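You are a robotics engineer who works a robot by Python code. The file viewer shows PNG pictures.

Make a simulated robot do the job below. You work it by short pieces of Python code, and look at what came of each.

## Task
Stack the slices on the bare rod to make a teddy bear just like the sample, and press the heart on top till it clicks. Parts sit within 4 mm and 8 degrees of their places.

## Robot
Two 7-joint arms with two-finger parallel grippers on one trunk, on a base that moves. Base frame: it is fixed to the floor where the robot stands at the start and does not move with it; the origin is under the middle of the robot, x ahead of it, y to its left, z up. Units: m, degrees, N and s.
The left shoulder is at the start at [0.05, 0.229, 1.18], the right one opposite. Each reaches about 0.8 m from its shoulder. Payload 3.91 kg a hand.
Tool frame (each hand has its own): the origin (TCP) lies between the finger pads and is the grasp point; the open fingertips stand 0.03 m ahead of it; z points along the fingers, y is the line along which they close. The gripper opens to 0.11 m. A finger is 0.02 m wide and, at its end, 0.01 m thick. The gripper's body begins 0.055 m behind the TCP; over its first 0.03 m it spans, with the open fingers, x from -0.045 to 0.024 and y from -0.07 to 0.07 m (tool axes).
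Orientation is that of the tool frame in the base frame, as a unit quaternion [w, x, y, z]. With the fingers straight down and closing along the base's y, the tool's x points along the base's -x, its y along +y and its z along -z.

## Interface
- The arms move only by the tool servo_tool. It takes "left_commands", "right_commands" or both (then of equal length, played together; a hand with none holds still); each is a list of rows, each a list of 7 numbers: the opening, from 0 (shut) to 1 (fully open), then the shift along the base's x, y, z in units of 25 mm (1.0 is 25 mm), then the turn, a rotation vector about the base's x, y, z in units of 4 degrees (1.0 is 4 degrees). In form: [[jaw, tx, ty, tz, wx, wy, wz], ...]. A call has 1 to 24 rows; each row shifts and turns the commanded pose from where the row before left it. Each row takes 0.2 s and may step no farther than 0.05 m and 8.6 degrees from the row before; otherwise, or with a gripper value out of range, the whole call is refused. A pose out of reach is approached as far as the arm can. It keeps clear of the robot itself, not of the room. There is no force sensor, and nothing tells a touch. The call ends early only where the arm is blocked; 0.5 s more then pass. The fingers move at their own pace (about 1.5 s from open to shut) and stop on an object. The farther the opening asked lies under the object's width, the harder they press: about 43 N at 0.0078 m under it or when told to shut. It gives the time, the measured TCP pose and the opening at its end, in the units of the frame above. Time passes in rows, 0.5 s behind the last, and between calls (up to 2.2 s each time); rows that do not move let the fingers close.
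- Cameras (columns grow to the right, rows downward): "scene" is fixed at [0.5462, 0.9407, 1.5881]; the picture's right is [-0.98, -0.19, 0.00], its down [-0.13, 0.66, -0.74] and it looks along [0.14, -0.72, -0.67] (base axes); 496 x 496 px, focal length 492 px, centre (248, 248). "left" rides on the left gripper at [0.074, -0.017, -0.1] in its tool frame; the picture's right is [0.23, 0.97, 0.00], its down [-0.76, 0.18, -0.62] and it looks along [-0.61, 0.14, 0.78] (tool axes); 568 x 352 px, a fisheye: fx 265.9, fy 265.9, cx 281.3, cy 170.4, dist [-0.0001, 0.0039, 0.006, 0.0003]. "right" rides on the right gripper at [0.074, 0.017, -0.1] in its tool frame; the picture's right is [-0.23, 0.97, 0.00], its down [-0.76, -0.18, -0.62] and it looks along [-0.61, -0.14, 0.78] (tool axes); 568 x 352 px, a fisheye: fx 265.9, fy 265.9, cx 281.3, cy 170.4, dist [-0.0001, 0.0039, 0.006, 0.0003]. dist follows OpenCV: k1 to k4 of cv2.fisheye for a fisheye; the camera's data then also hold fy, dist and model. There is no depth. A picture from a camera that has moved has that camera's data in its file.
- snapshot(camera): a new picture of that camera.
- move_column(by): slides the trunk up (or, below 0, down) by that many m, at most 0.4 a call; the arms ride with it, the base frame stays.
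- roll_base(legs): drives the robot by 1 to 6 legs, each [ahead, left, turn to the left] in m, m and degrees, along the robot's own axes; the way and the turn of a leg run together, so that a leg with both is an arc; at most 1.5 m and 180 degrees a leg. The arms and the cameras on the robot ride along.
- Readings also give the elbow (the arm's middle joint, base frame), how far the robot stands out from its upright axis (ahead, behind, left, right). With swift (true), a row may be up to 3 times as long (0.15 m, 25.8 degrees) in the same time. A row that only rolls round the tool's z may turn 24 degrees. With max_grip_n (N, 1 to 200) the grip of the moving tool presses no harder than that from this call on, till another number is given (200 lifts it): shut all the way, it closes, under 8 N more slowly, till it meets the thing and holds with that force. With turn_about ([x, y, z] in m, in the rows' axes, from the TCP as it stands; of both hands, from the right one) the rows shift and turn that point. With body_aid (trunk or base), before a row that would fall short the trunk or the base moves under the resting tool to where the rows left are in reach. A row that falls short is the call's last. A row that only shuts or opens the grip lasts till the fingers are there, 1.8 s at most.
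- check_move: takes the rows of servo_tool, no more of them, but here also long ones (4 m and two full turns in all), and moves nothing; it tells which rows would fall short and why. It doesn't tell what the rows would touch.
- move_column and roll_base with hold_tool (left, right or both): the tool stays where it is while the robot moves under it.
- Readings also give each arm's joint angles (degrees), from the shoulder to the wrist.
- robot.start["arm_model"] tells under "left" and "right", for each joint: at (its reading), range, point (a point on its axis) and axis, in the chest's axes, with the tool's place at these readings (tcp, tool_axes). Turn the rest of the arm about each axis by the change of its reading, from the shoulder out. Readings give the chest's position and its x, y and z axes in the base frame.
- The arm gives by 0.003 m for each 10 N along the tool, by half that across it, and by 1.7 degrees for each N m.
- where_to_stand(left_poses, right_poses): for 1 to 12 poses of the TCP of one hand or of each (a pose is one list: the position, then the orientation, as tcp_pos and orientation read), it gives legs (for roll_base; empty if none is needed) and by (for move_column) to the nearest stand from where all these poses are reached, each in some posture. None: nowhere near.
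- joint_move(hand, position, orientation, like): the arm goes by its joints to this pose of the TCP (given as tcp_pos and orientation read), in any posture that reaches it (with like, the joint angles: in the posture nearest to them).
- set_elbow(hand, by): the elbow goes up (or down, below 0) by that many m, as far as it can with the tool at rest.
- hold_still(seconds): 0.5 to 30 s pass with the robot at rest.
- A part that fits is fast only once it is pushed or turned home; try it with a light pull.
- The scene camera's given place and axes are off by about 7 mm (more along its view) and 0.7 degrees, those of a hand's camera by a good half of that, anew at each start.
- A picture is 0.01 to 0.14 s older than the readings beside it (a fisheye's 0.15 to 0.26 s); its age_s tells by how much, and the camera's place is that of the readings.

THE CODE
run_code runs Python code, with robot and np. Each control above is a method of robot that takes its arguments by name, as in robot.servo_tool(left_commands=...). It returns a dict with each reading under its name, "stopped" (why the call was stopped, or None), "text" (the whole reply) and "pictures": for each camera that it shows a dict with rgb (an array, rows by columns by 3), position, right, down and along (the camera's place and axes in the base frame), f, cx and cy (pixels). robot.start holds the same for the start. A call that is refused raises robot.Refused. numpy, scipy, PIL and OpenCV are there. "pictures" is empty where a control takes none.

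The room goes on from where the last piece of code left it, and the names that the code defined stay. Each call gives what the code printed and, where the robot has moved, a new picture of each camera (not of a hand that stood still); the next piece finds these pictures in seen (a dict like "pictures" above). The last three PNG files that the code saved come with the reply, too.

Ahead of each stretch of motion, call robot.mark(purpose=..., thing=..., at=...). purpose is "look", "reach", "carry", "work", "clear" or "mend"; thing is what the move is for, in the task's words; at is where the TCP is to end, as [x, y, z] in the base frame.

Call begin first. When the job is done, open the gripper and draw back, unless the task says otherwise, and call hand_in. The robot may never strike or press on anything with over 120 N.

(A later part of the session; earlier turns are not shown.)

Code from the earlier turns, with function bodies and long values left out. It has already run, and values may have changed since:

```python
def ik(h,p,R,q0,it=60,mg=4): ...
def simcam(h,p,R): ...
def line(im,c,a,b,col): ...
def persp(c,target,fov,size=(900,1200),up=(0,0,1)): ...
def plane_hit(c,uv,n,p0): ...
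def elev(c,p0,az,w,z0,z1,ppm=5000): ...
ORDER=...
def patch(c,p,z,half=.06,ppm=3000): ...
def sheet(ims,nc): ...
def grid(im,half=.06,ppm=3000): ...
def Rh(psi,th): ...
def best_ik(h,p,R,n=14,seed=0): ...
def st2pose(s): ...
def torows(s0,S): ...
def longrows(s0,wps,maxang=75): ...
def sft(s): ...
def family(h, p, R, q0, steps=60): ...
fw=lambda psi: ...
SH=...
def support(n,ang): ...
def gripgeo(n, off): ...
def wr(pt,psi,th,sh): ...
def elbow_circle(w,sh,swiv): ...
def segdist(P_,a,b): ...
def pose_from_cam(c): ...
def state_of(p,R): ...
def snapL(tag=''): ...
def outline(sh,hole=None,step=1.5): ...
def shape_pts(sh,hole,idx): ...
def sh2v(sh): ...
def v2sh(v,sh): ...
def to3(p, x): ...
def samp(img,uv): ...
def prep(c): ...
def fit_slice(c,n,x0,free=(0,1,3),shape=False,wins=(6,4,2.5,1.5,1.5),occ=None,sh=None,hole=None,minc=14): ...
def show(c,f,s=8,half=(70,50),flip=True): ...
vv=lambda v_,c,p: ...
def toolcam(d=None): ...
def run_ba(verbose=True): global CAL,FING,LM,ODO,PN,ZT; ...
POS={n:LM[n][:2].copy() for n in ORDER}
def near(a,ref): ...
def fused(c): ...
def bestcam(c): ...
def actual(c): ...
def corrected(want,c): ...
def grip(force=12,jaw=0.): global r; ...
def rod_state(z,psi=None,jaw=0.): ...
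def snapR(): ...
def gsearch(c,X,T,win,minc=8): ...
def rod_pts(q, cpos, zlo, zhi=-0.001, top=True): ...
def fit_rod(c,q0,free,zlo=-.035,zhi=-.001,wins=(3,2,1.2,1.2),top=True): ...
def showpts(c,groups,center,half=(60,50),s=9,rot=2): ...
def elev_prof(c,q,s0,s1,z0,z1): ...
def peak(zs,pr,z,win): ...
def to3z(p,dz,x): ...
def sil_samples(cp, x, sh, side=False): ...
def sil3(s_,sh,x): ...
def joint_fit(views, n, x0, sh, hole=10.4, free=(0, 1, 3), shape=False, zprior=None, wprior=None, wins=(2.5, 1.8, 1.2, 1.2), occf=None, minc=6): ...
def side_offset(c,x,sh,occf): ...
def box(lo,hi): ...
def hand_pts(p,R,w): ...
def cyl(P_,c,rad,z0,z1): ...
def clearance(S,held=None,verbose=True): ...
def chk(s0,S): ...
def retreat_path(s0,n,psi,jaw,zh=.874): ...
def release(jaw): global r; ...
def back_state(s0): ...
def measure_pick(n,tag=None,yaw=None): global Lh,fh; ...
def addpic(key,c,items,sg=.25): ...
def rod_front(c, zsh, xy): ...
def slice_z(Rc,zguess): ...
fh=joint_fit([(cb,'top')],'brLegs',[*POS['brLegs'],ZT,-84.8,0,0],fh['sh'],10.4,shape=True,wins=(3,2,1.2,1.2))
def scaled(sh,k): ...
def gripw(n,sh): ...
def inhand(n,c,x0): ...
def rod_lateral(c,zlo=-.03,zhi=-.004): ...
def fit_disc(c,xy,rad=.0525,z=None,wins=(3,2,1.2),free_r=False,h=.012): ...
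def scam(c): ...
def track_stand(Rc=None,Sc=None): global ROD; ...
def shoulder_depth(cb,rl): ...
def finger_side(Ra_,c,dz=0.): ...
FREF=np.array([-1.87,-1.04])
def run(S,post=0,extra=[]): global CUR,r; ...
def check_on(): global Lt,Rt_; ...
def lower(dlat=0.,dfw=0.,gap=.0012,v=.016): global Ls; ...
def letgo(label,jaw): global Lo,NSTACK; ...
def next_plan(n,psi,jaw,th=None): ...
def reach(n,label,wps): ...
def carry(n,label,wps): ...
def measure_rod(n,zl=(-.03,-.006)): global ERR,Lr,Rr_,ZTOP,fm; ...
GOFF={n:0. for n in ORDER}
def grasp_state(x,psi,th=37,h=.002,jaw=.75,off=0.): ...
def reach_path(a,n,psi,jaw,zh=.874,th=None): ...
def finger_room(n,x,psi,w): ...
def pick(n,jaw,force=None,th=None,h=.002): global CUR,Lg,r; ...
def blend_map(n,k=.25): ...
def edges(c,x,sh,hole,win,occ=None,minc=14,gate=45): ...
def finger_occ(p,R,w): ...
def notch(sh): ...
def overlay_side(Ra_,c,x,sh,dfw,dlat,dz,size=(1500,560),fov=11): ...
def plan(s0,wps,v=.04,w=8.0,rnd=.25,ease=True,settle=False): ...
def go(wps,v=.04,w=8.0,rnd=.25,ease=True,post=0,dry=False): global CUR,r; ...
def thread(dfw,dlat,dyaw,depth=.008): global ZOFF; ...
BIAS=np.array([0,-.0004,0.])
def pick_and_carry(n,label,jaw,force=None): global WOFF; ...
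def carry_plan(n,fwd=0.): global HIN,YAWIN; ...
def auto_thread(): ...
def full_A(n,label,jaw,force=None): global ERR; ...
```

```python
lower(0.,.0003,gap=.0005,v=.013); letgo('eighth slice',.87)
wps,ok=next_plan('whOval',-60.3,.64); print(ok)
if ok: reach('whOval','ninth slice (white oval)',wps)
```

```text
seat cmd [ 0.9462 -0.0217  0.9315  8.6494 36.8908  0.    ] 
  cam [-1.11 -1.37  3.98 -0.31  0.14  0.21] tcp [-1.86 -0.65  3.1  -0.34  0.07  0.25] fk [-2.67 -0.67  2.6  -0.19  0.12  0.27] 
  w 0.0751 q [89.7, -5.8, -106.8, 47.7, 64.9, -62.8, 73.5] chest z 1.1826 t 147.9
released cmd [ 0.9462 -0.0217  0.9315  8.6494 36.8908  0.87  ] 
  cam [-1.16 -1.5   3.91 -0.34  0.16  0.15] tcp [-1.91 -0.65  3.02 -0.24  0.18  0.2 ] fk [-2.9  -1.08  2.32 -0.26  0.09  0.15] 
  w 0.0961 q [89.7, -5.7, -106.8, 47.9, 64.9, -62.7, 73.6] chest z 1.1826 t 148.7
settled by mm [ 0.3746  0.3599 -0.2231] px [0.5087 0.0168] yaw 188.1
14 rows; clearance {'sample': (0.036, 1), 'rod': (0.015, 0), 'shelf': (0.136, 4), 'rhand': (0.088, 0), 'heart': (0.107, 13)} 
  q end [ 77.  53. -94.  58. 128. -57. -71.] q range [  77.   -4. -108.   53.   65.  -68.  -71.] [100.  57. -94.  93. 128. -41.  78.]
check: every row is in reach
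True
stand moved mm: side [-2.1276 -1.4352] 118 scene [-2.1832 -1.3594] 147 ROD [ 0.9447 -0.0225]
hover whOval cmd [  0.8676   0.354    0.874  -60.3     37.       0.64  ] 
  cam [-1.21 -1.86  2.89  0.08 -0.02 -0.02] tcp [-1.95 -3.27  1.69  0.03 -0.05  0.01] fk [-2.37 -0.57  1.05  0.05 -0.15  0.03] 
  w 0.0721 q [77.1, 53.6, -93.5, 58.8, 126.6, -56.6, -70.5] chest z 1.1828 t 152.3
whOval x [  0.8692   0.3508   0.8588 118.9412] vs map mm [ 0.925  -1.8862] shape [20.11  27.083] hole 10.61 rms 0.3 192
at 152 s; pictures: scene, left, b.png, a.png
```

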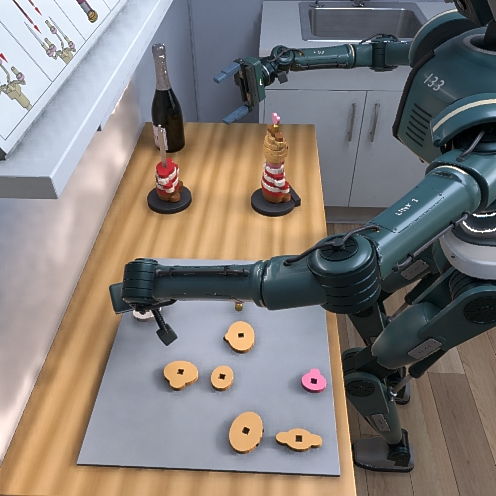

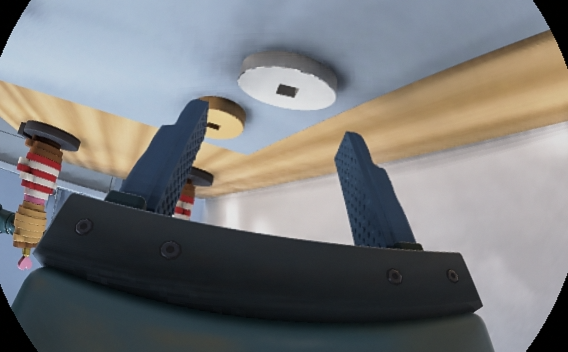

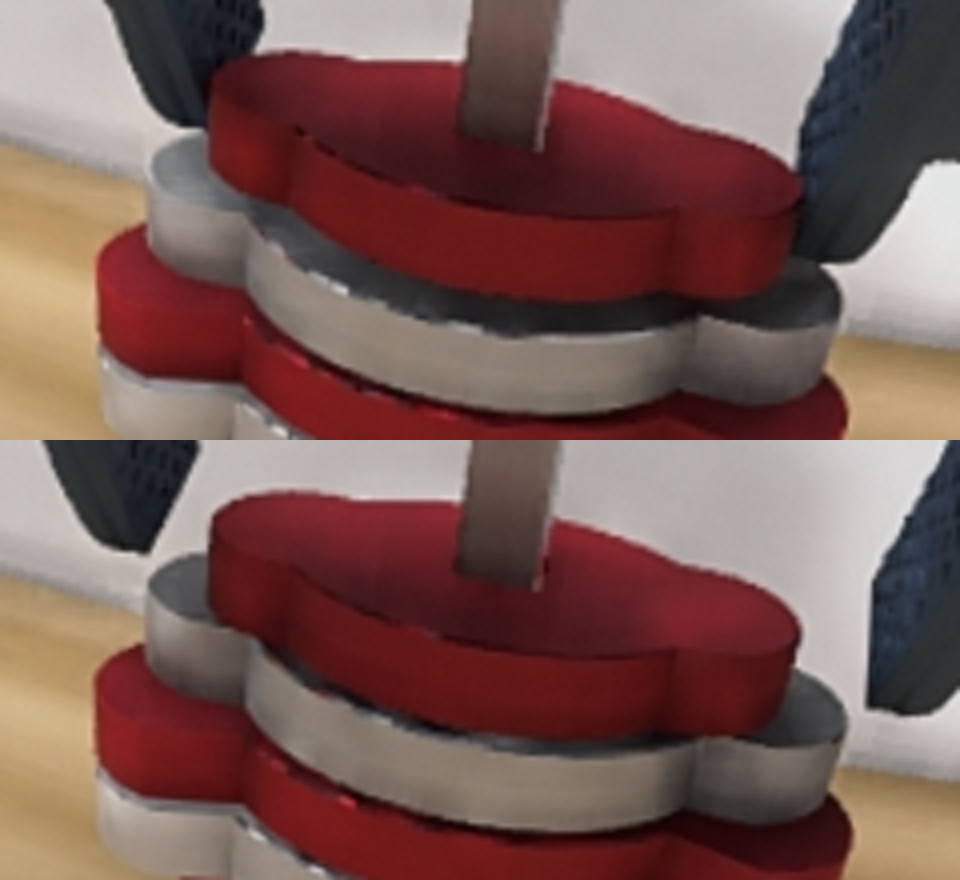

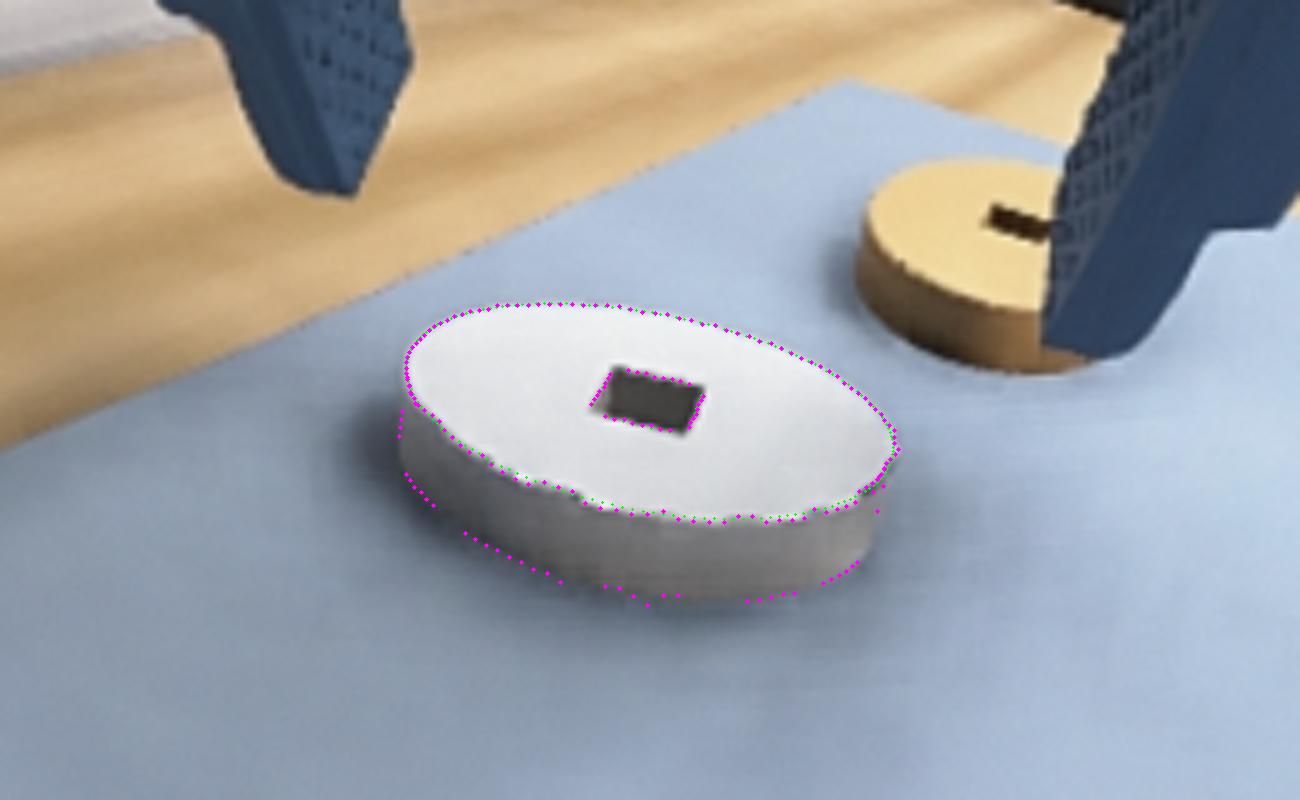

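```python
full_A('whOval','ninth slice (white oval)',.64)
```

```text
room {'whOval': 8.1}
grip whOval cmd [  0.87     0.3543   0.8484 -61.1185  37.0727   0.    ] 
  cam [-1.3  -3.24  3.66 -0.2  -0.12 -0.03] tcp [-0.15 -1.09  3.93 -0.14 -0.05 -0.04] fk [-1.04 -1.    3.68 -0.15 -0.09  0.05] 
  w 0.0529 q [73.8, 50.8, -91.9, 53.8, 127.8, -56.9, -74.9] chest z 1.1828 t 155.4
grip width 0.0529 fitted 54.16602131697747
in hand: scale 0.9828 hole from apex fwd,left,up mm [0.5597 0.2645 7.5574] yaw -0.37 rms 0.45
14 rows; clearance {'sample': (0.093, 13), 'rod': (0.021, 12), 'shelf': (0.042, 11), 'rhand': (0.1, 13), 'heart': (0.108, 0), 'held-rod': (0.016, 12), 'held-heart': (0.134, 0)} 
  q end [ 106.   -6. -111.   48.   83.  -67.   66.] q range [  76.   -6. -111.   48.   81.  -67.  -73.] [110.  55. -92.  86. 127. -43.  66.]
check: every row is in reach
over rod whOval cmd [ 0.9442 -0.0224  1.0659  7.9695 36.9798  0.    ] 
  cam [-0.36 -2.26  3.86 -0.34 -0.01 -0.29] tcp [-1.78 -2.92  3.36 -0.28  0.06 -0.16] fk [-0.61 -2.07  4.06 -0.35  0.03 -0.21] 
  w 0.0529 q [106.3, -5.7, -109.5, 48.8, 82.6, -67.7, 66.4] chest z 1.1845 t 158.9
OFFSET mm: depth -1.70 lateral -2.48 yaw 0.36 | t,df,dz [-0.37 -0.32 -0.24] resid [ 0.1 -0.5 -0.4  1.2 -0.4 -0.3 -0.8] size only -1.01 pitch,roll [-0.4 -0. ]
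top z: side 1.0770 size 1.0771 thk 0.0126 rod off track 0.02 rod seen 0.64 side 9.78 rms 0.29 hole 10.78
on rod cmd [ 0.9456 -0.0197  1.0324  7.6109 36.9798  0.    ] 
  cam [ 0.08 -2.7   3.76 -0.04  0.22 -0.34] tcp [-0.97 -2.57  3.79  0.04  0.16 -0.27] fk [-0.21 -1.7   4.07 -0.08  0.2  -0.24] 
  w 0.0529 q [103.3, -4.8, -110.7, 50.7, 79.6, -65.2, 69.1] chest z 1.1845 t 161.0
slip in hand px [ 0.0167 -0.0978] pitch,roll [0.1 0.2] | hole-rod lateral 0.38 | rod pushed in side view -0.05 rod seen 0.17 finger [0.2005 0.1668]
at 161 s; pictures: scene, left, b.png, c.png, a.png
```

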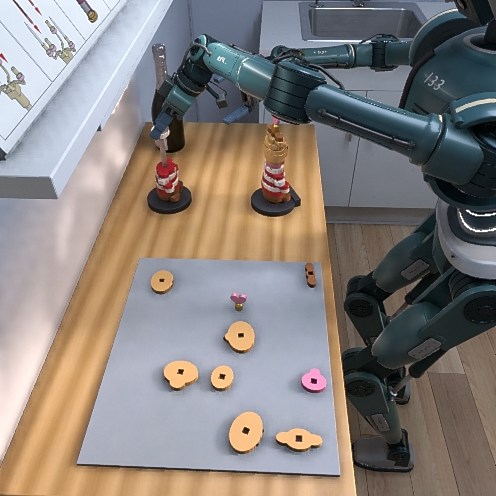

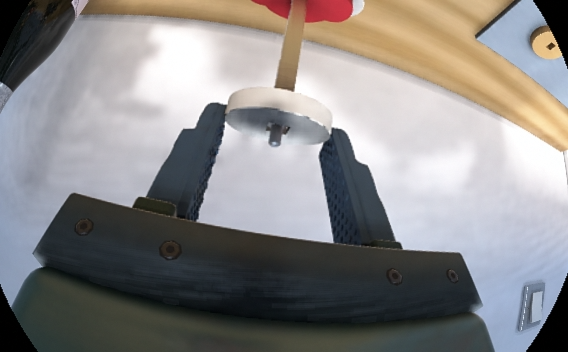

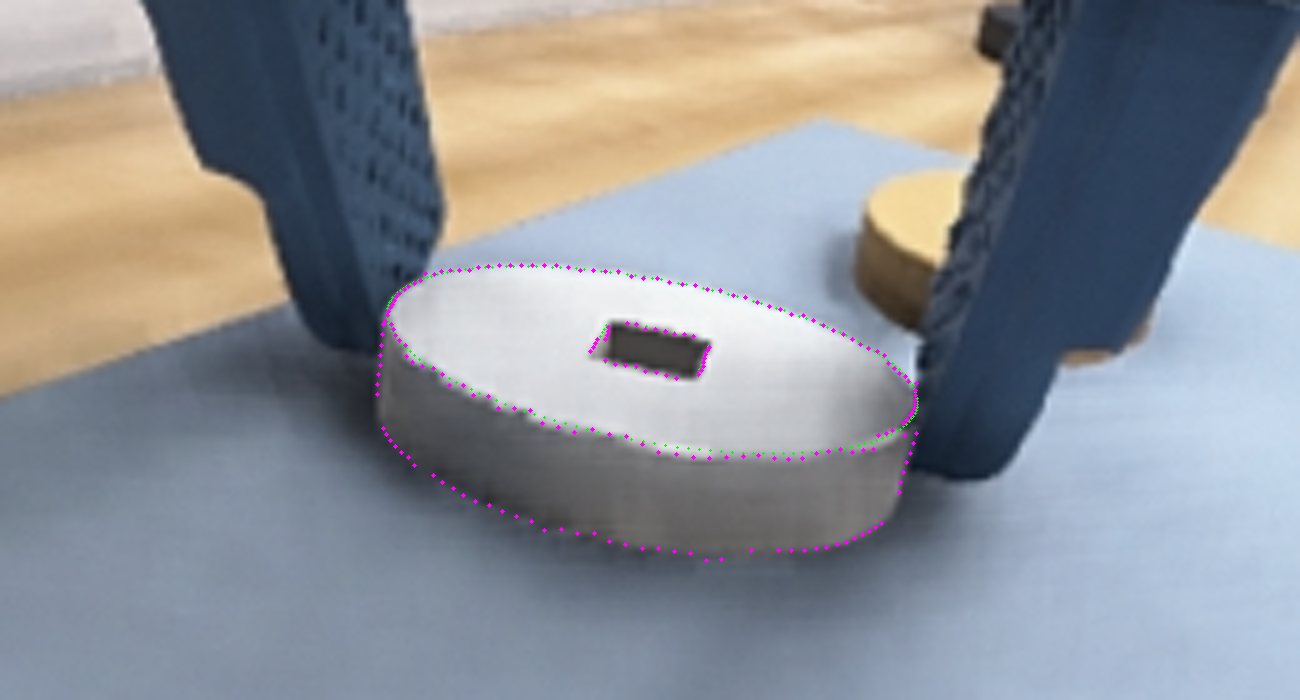

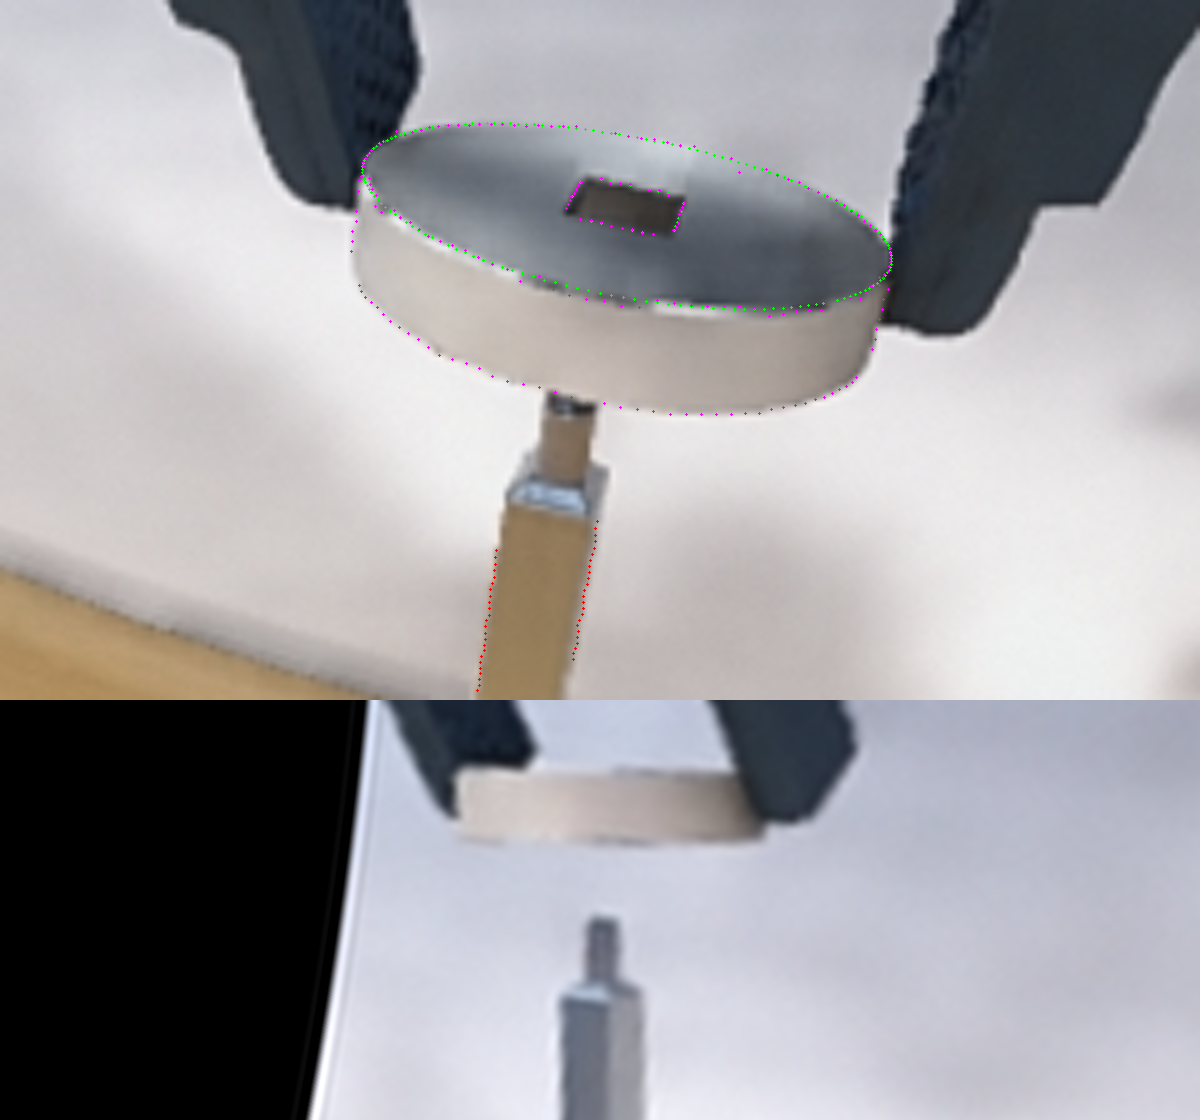

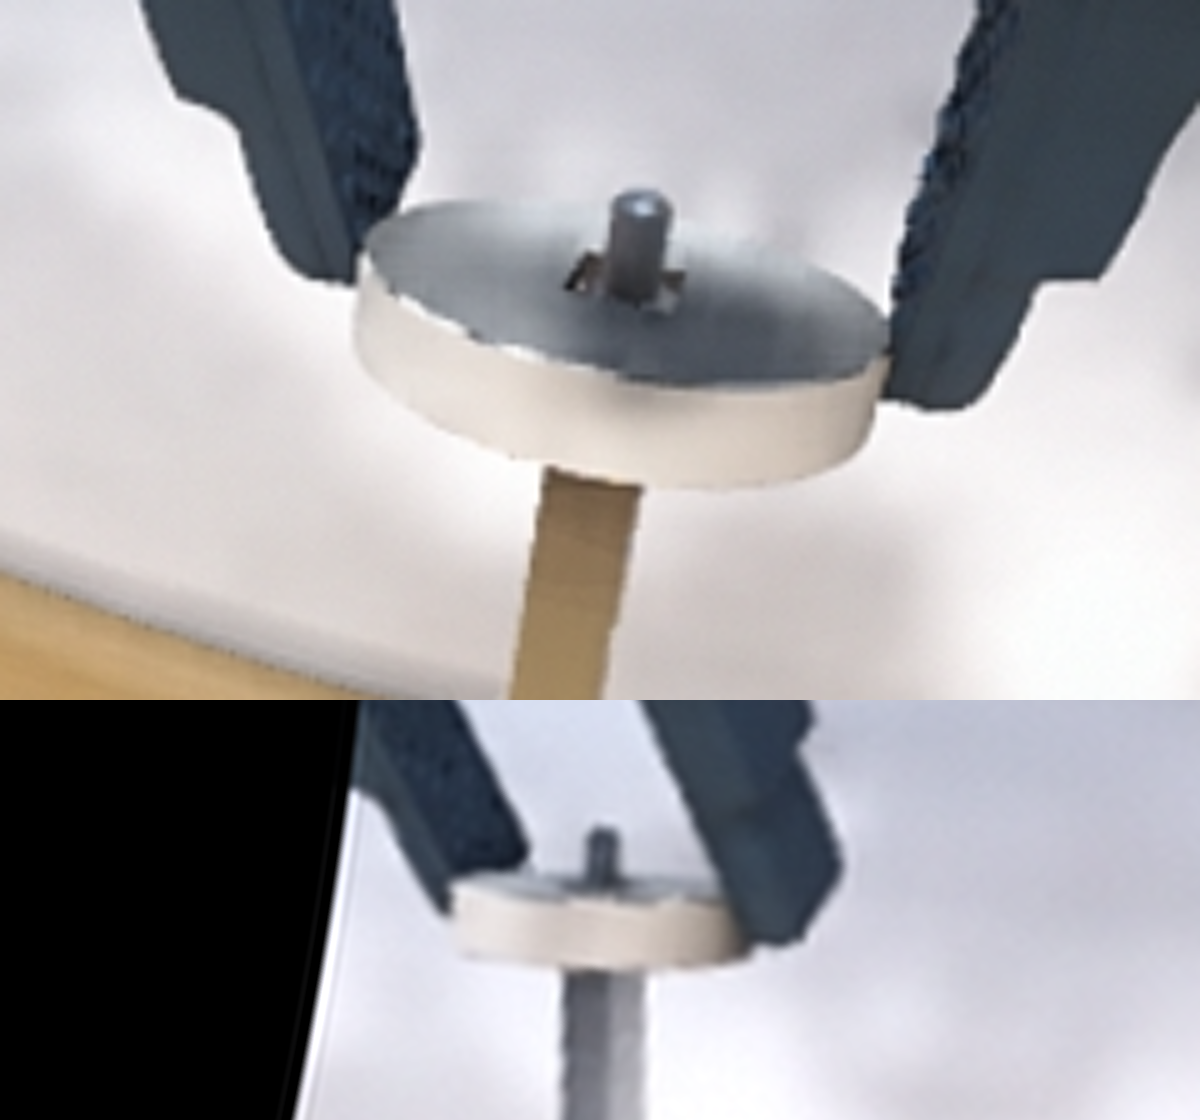

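```python
lower(-.0002,.0003,gap=.0008,v=.013); letgo('ninth slice',.65)
wps,ok=next_plan('pink',89.2,.54); print(ok, POS['pink'])
if ok: reach('pink','tenth slice (pink bow)',wps)
```

```text
seat cmd [ 0.9459 -0.0199  0.9442  7.6109 36.9798  0.    ] 
  cam [ 0.38 -1.33  4.89 -0.11  0.06 -0.07] tcp [-1.45 -2.15  4.58 -0.14  0.07 -0.08] fk [-0.43 -3.39  2.15 -0.12  0.01 -0.06] 
  w 0.0529 q [95.2, -6.2, -115.3, 49.3, 74.5, -58.9, 74.1] chest z 1.1812 t 163.0
released cmd [ 0.9459 -0.0199  0.9442  7.6109 36.9798  0.65  ] 
  cam [-0.03 -0.27  4.3  -0.12  0.05  0.  ] tcp [-0.05 -0.79  1.78 -0.1   0.07  0.02] fk [-0.99 -2.13  1.15 -0.16  0.03  0.07] 
  w 0.0708 q [95.2, -6.0, -115.4, 49.7, 74.3, -58.9, 74.3] chest z 1.1812 t 163.8
settled by mm [-2.7974 -2.085   0.2687] px [-2.4138 -2.5543] yaw 186.4
20 rows; clearance {'sample': (0.038, 1), 'rod': (0.014, 1), 'shelf': (0.125, 3), 'rhand': (0.093, 0), 'heart': (0.065, 13)} 
  q end [ 112.   86. -145.  136.   45.  -98.  146.] q range [  98.   -4. -145.   56.   45. -106.   77.] [ 125.   89. -115.  140.   75.  -61.  147.]
check: every row is in reach
True [0.5325 0.4504]
stand moved mm: side [-2.2396 -1.4788] 115 scene [-2.2726 -1.1741] 145 ROD [ 0.9446 -0.0224]
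hover pink cmd [ 0.5325  0.4489  0.874  89.2    37.      0.54  ] 
  cam [ 0.93 -0.06  3.92  0.04  0.13 -0.11] tcp [-0.16 -1.84  3.43  0.31  0.2   0.08] fk [ 0.4  -2.25  1.74  0.08  0.22  0.03] 
  w 0.0621 q [100.0, 86.6, -131.8, 136.7, 44.9, -99.2, 146.2] chest z 1.1808 t 169.1
pink x [  0.5335   0.4511   0.8588 268.9386] vs map mm [0.9509 0.7023] shape [16.5559 21.0361 16.6757  0.      8.9691  9.0351] hole 10.55 rms 0.28 188
at 169 s; pictures: scene, left, b.png, a.png
```

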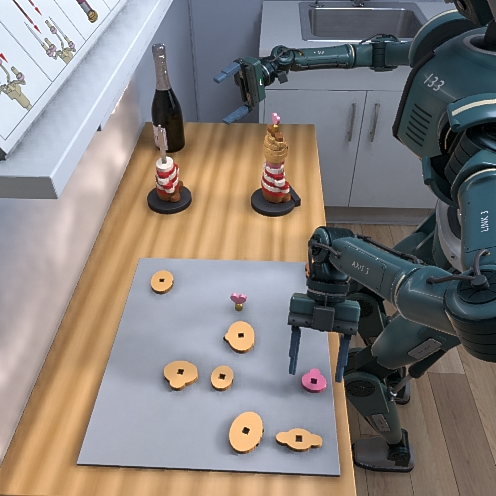

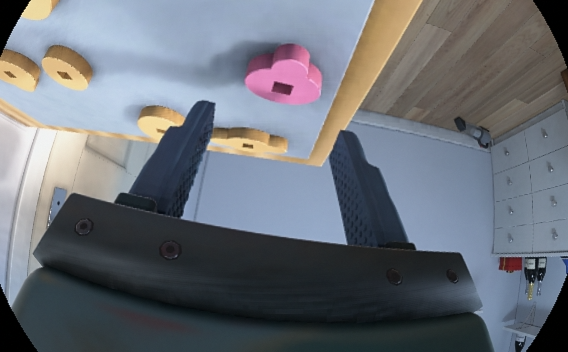

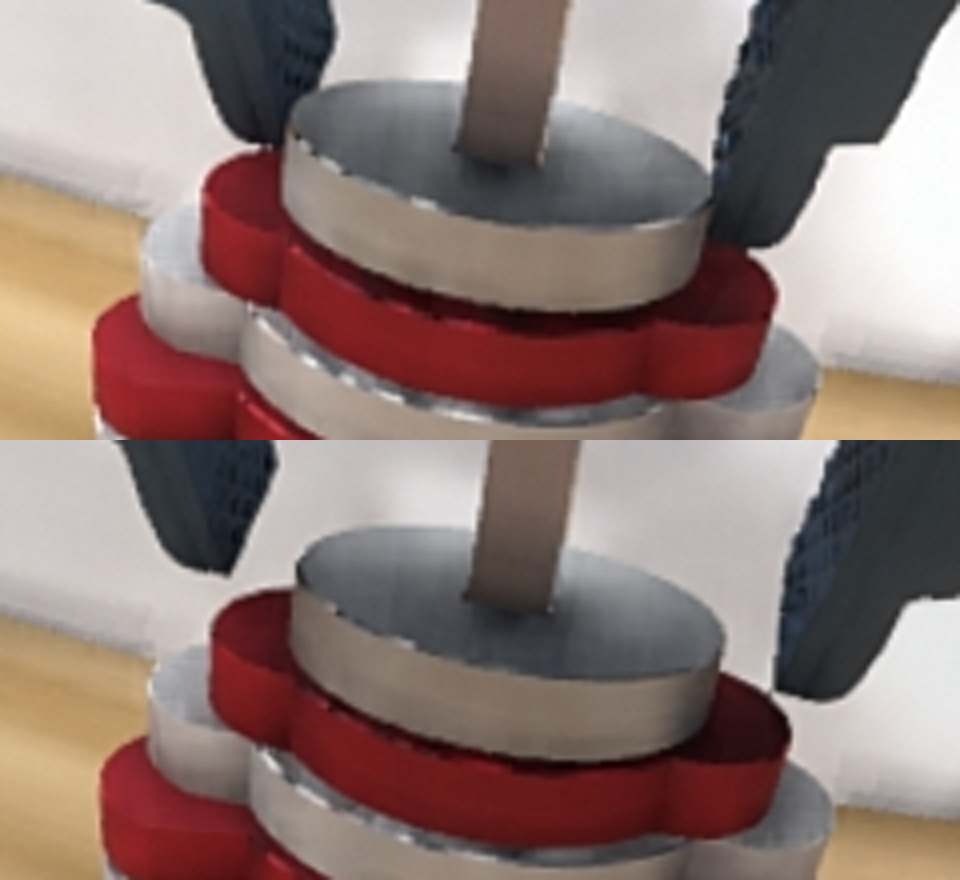

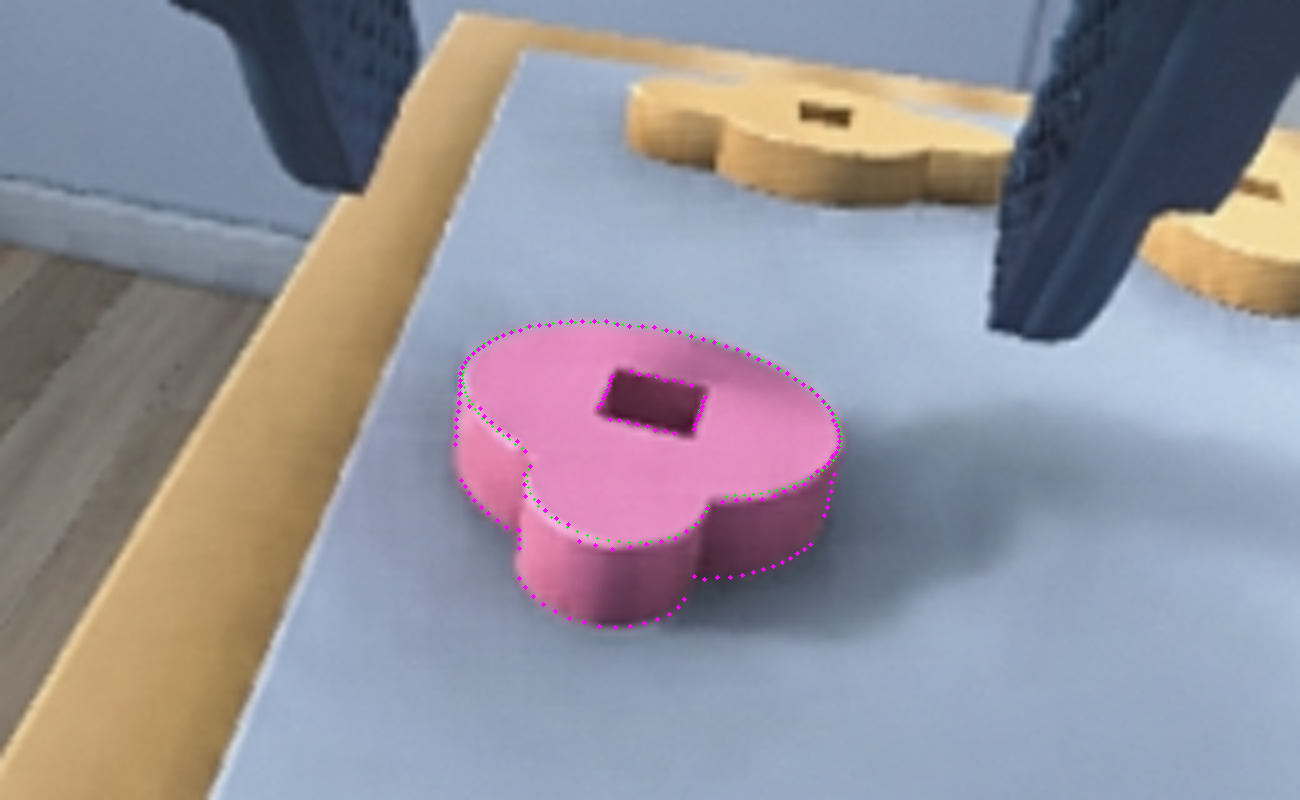

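```python
print(GOFF); print({k:SH[k] for k in ORDER[9:]})
def gripw(n,sh): return 2*max(abs(p_[1])+p_[3] for p_ in sh)
print(gripw('pink',fh['sh']))
if not GOFF['pink']: full_A('pink','tenth slice (pink bow)',.54)
```

```text
{'brFeet': 0.0, 'brLegs': 0.0, 'brEll': 0.0, 'redEll': 0.0, 'whBig': np.float64(0.013407214693748077), 'redBig': np.float64(0.009236885073161805), 'whSide': 0.0, 'redSide': 0.0, 'whOval': 0.0, 'pink': 0.0, 'tanB': 0.0, 'muzzle': 0.0, 'nose': 0.0, 'eyes': 0.0, 'tanA': 0.0, 'tanEars': 0.0, 'brEars': 0.0}
{'pink': [(0, 0, 17, 21), (17, 0, 9, 9)], 'tanB': [(0, 0, 19, 23)], 'muzzle': [(0, 0, 23, 30), (20, 0, 12, 13)], 'nose': [(0, 0, 25, 34), (22, 0, 8, 8)], 'eyes': [(0, 0, 25, 34)], 'tanA': [(0, 0, 23, 30)], 'tanEars': [(0, 0, 17, 22), (0, 24, 9, 12), (0, -24, 9, 12)], 'brEars': [(0, 0, 9.5, 9.5), (0, 20, 9, 13), (0, -20, 9, 13)]}
42.07226439495813
room {'pink': 8.7}
grip pink cmd [ 0.5329  0.4507  0.8473 88.8204 36.8203  0.    ] 
  cam [-1.39 -0.63  4.22  0.08  0.05 -0.16] tcp [-2.24 -2.88  2.77  0.13  0.02 -0.08] fk [-3.02 -1.08  3.12  0.12 -0.01 -0.11] 
  w 0.0409 q [95.8, 84.8, -132.9, 134.4, 42.1, -95.1, 148.7] chest z 1.1796 t 172.2
grip width 0.0409 fitted 42.07226439495813
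in hand: scale 0.9748 hole from apex fwd,left,up mm [1.0304 0.1403 9.2157] yaw 1.09 rms 0.32
20 rows; clearance {'sample': (0.053, 14), 'rod': (0.019, 18), 'shelf': (0.052, 18), 'rhand': (0.1, 19), 'heart': (0.075, 5), 'held-rod': (0.014, 18), 'held-heart': (0.074, 5)} 
  q end [ 102.   -4. -100.   49.   74.  -71.   64.] q range [  98.   -4. -131.   49.   44. -105.   64.] [ 108.   89. -100.  140.   74.  -71.  146.]
check: every row is in reach
over rod pink cmd [ 0.9436 -0.0223  1.0643  6.5061 36.8434  0.    ] 
  cam [-0.57 -1.61  4.27 -0.23 -0.27 -0.15] tcp [-1.35 -0.69  4.56 -0.31 -0.2  -0.24] fk [-0.68 -0.25  4.36 -0.17 -0.26 -0.25] 
  w 0.0409 q [99.0, -3.2, -92.6, 49.9, 66.9, -75.1, 62.9] chest z 1.1811 t 176.8
OFFSET mm: depth -1.94 lateral -0.45 yaw -0.76 | t,df,dz [-0.7  -1.49 -0.83] resid [ 0.1 -0.9 -0.8  1.4 -1.7 -1.  -1.3] size only 0.26 pitch,roll [-0. -0.]
top z: side 1.0769 size 1.0774 thk 0.0115 rod off track 0.13 rod seen 0.28 side 9.62 rms 0.27 hole 10.73
on rod cmd [ 0.9455 -0.0216  1.0309  7.2702 36.8434  0.    ] 
  cam [ 0.73 -0.38  3.49 -0.07  0.11  0.25] tcp [-1.74 -0.89  3.83 -0.06 -0.17  0.27] fk [-2.86 -1.18  3.29 -0.12 -0.01  0.37] 
  w 0.0409 q [96.0, -3.7, -95.4, 49.9, 65.0, -72.6, 65.7] chest z 1.1841 t 178.7
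slip in hand px [-0.0437 -0.0136] pitch,roll [ 0.3 -0.4] | hole-rod lateral -0.32 | rod pushed in side view -0.18 rod seen 0.65 finger [-0.492  -0.4643]
at 179 s; pictures: scene, left, b.png, c.png, a.png
```

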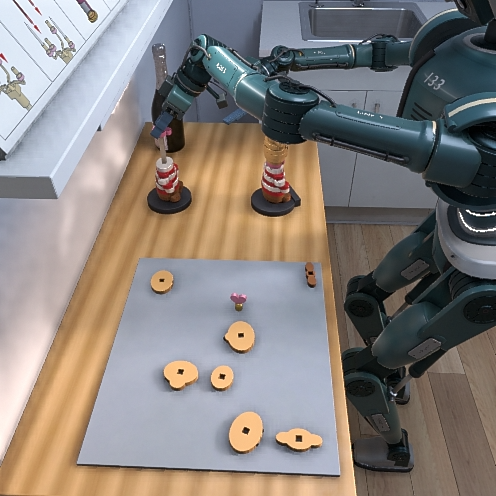

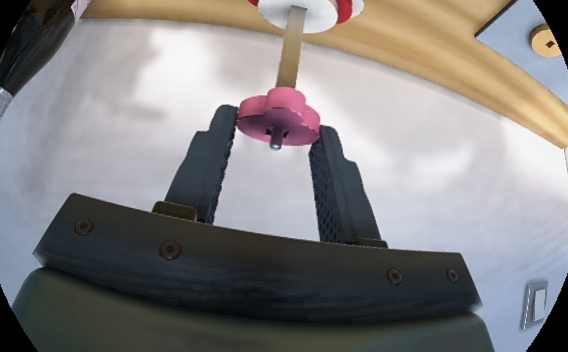

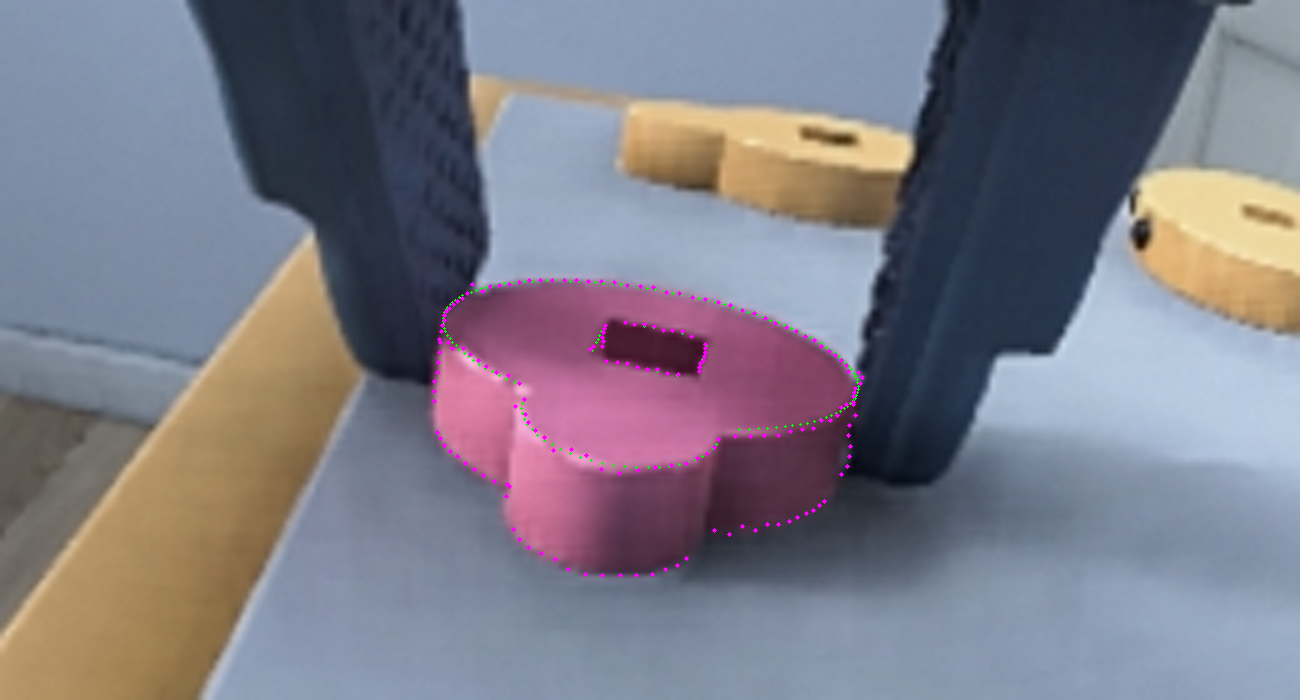

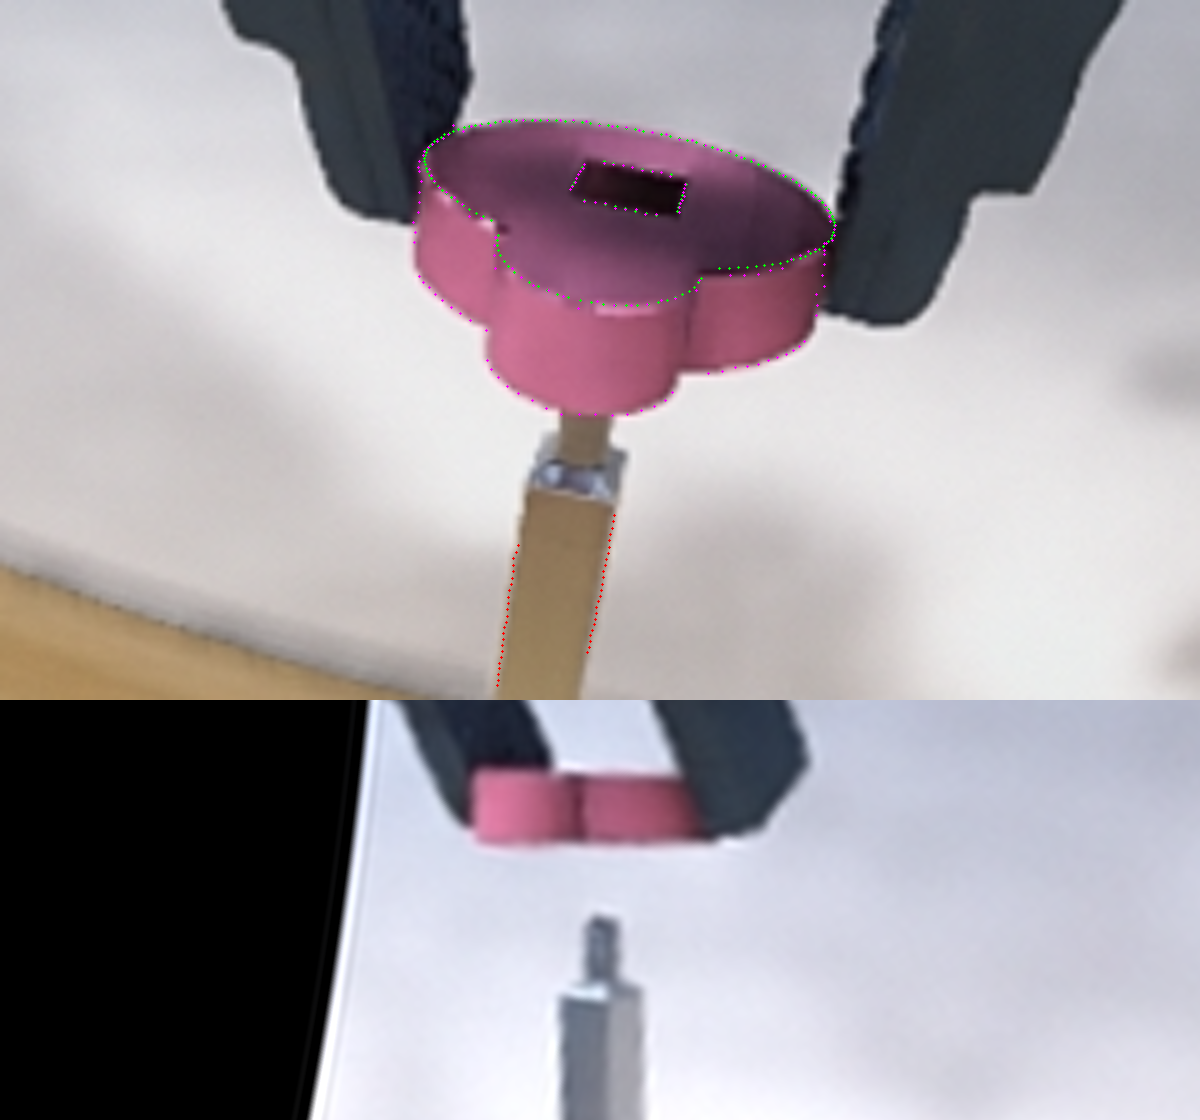

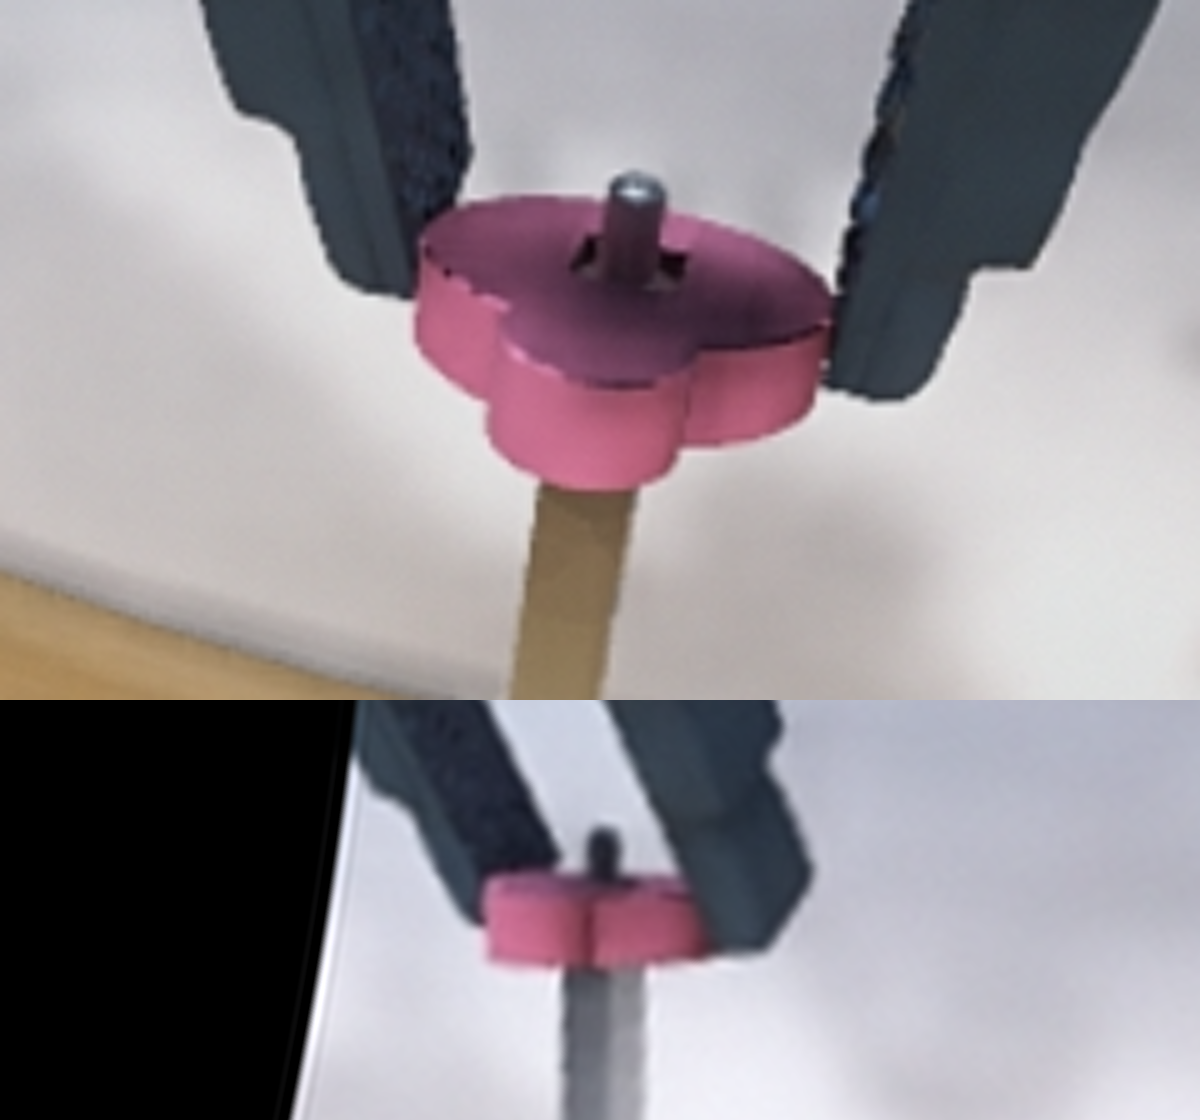

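```python
lower(0.,.0004,gap=.001,v=.013); letgo('tenth slice',.56)
wps,ok=next_plan('tanB',-3.6,.57); print(ok, POS['tanB'])
if ok: reach('tanB','eleventh slice (small tan oval)',wps)
```

```text
seat cmd [ 0.9459 -0.0215  0.9539  7.2702 36.8434  0.    ] 
  cam [-0.25 -2.05  3.07 -0.19  0.06  0.22] tcp [-2.36 -1.64  3.25 -0.16 -0.03  0.29] fk [-2.99 -1.15  2.91 -0.11  0.06  0.34] 
  w 0.0408 q [88.3, -4.0, -97.9, 49.4, 59.1, -67.2, 69.6] chest z 1.1841 t 180.4
released cmd [ 0.9459 -0.0215  0.9539  7.2702 36.8434  0.56  ] 
  cam [-2.61 -2.2   2.54 -0.17 -0.01 -0.04] tcp [-2.05 -1.56  3.05 -0.13 -0.04  0.04] fk [-4.03 -2.2   1.04 -0.19 -0.06 -0.01] 
  w 0.0622 q [88.1, -3.8, -97.8, 49.8, 59.0, -67.0, 69.9] chest z 1.184 t 181.2
settled by mm [0.3958 1.3111 1.0878] px [1.9378 2.8914] yaw 187.3
18 rows; clearance {'sample': (0.04, 1), 'rod': (0.013, 1), 'shelf': (0.116, 3), 'rhand': (0.089, 0), 'heart': (0.072, 13)} 
  q end [  87.   97. -112.  112.   65.  -31.   24.] q range [  87.   -2. -112.   54.   55.  -74.   21.] [ 96. 100. -96. 121.  70. -31.  75.]
check: every row is in reach
True [0.6889 0.4714]
stand moved mm: side [-2.2301 -1.4044] 117 scene [-2.2801 -1.3715] 146 ROD [ 0.9446 -0.0225]
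hover tanB cmd [ 0.6874  0.4715  0.874  -3.6    37.      0.57  ] 
  cam [-3.21 -1.35  2.1  -0.03  0.02  0.  ] tcp [-2.49 -1.71  3.1  -0.06 -0.02 -0.11] fk [-3.33 -1.59  3.36 -0.09  0.01  0.03] 
  w 0.0622 q [87.8, 98.7, -112.3, 113.5, 65.2, -32.1, 23.1] chest z 1.1816 t 185.3
tanB x [  0.6885   0.4716   0.8588 178.4232] vs map mm [-0.37    0.1809] shape [18.2497 22.6467] hole 10.57 rms 0.22 181
at 185 s; pictures: scene, left, b.png, a.png
```

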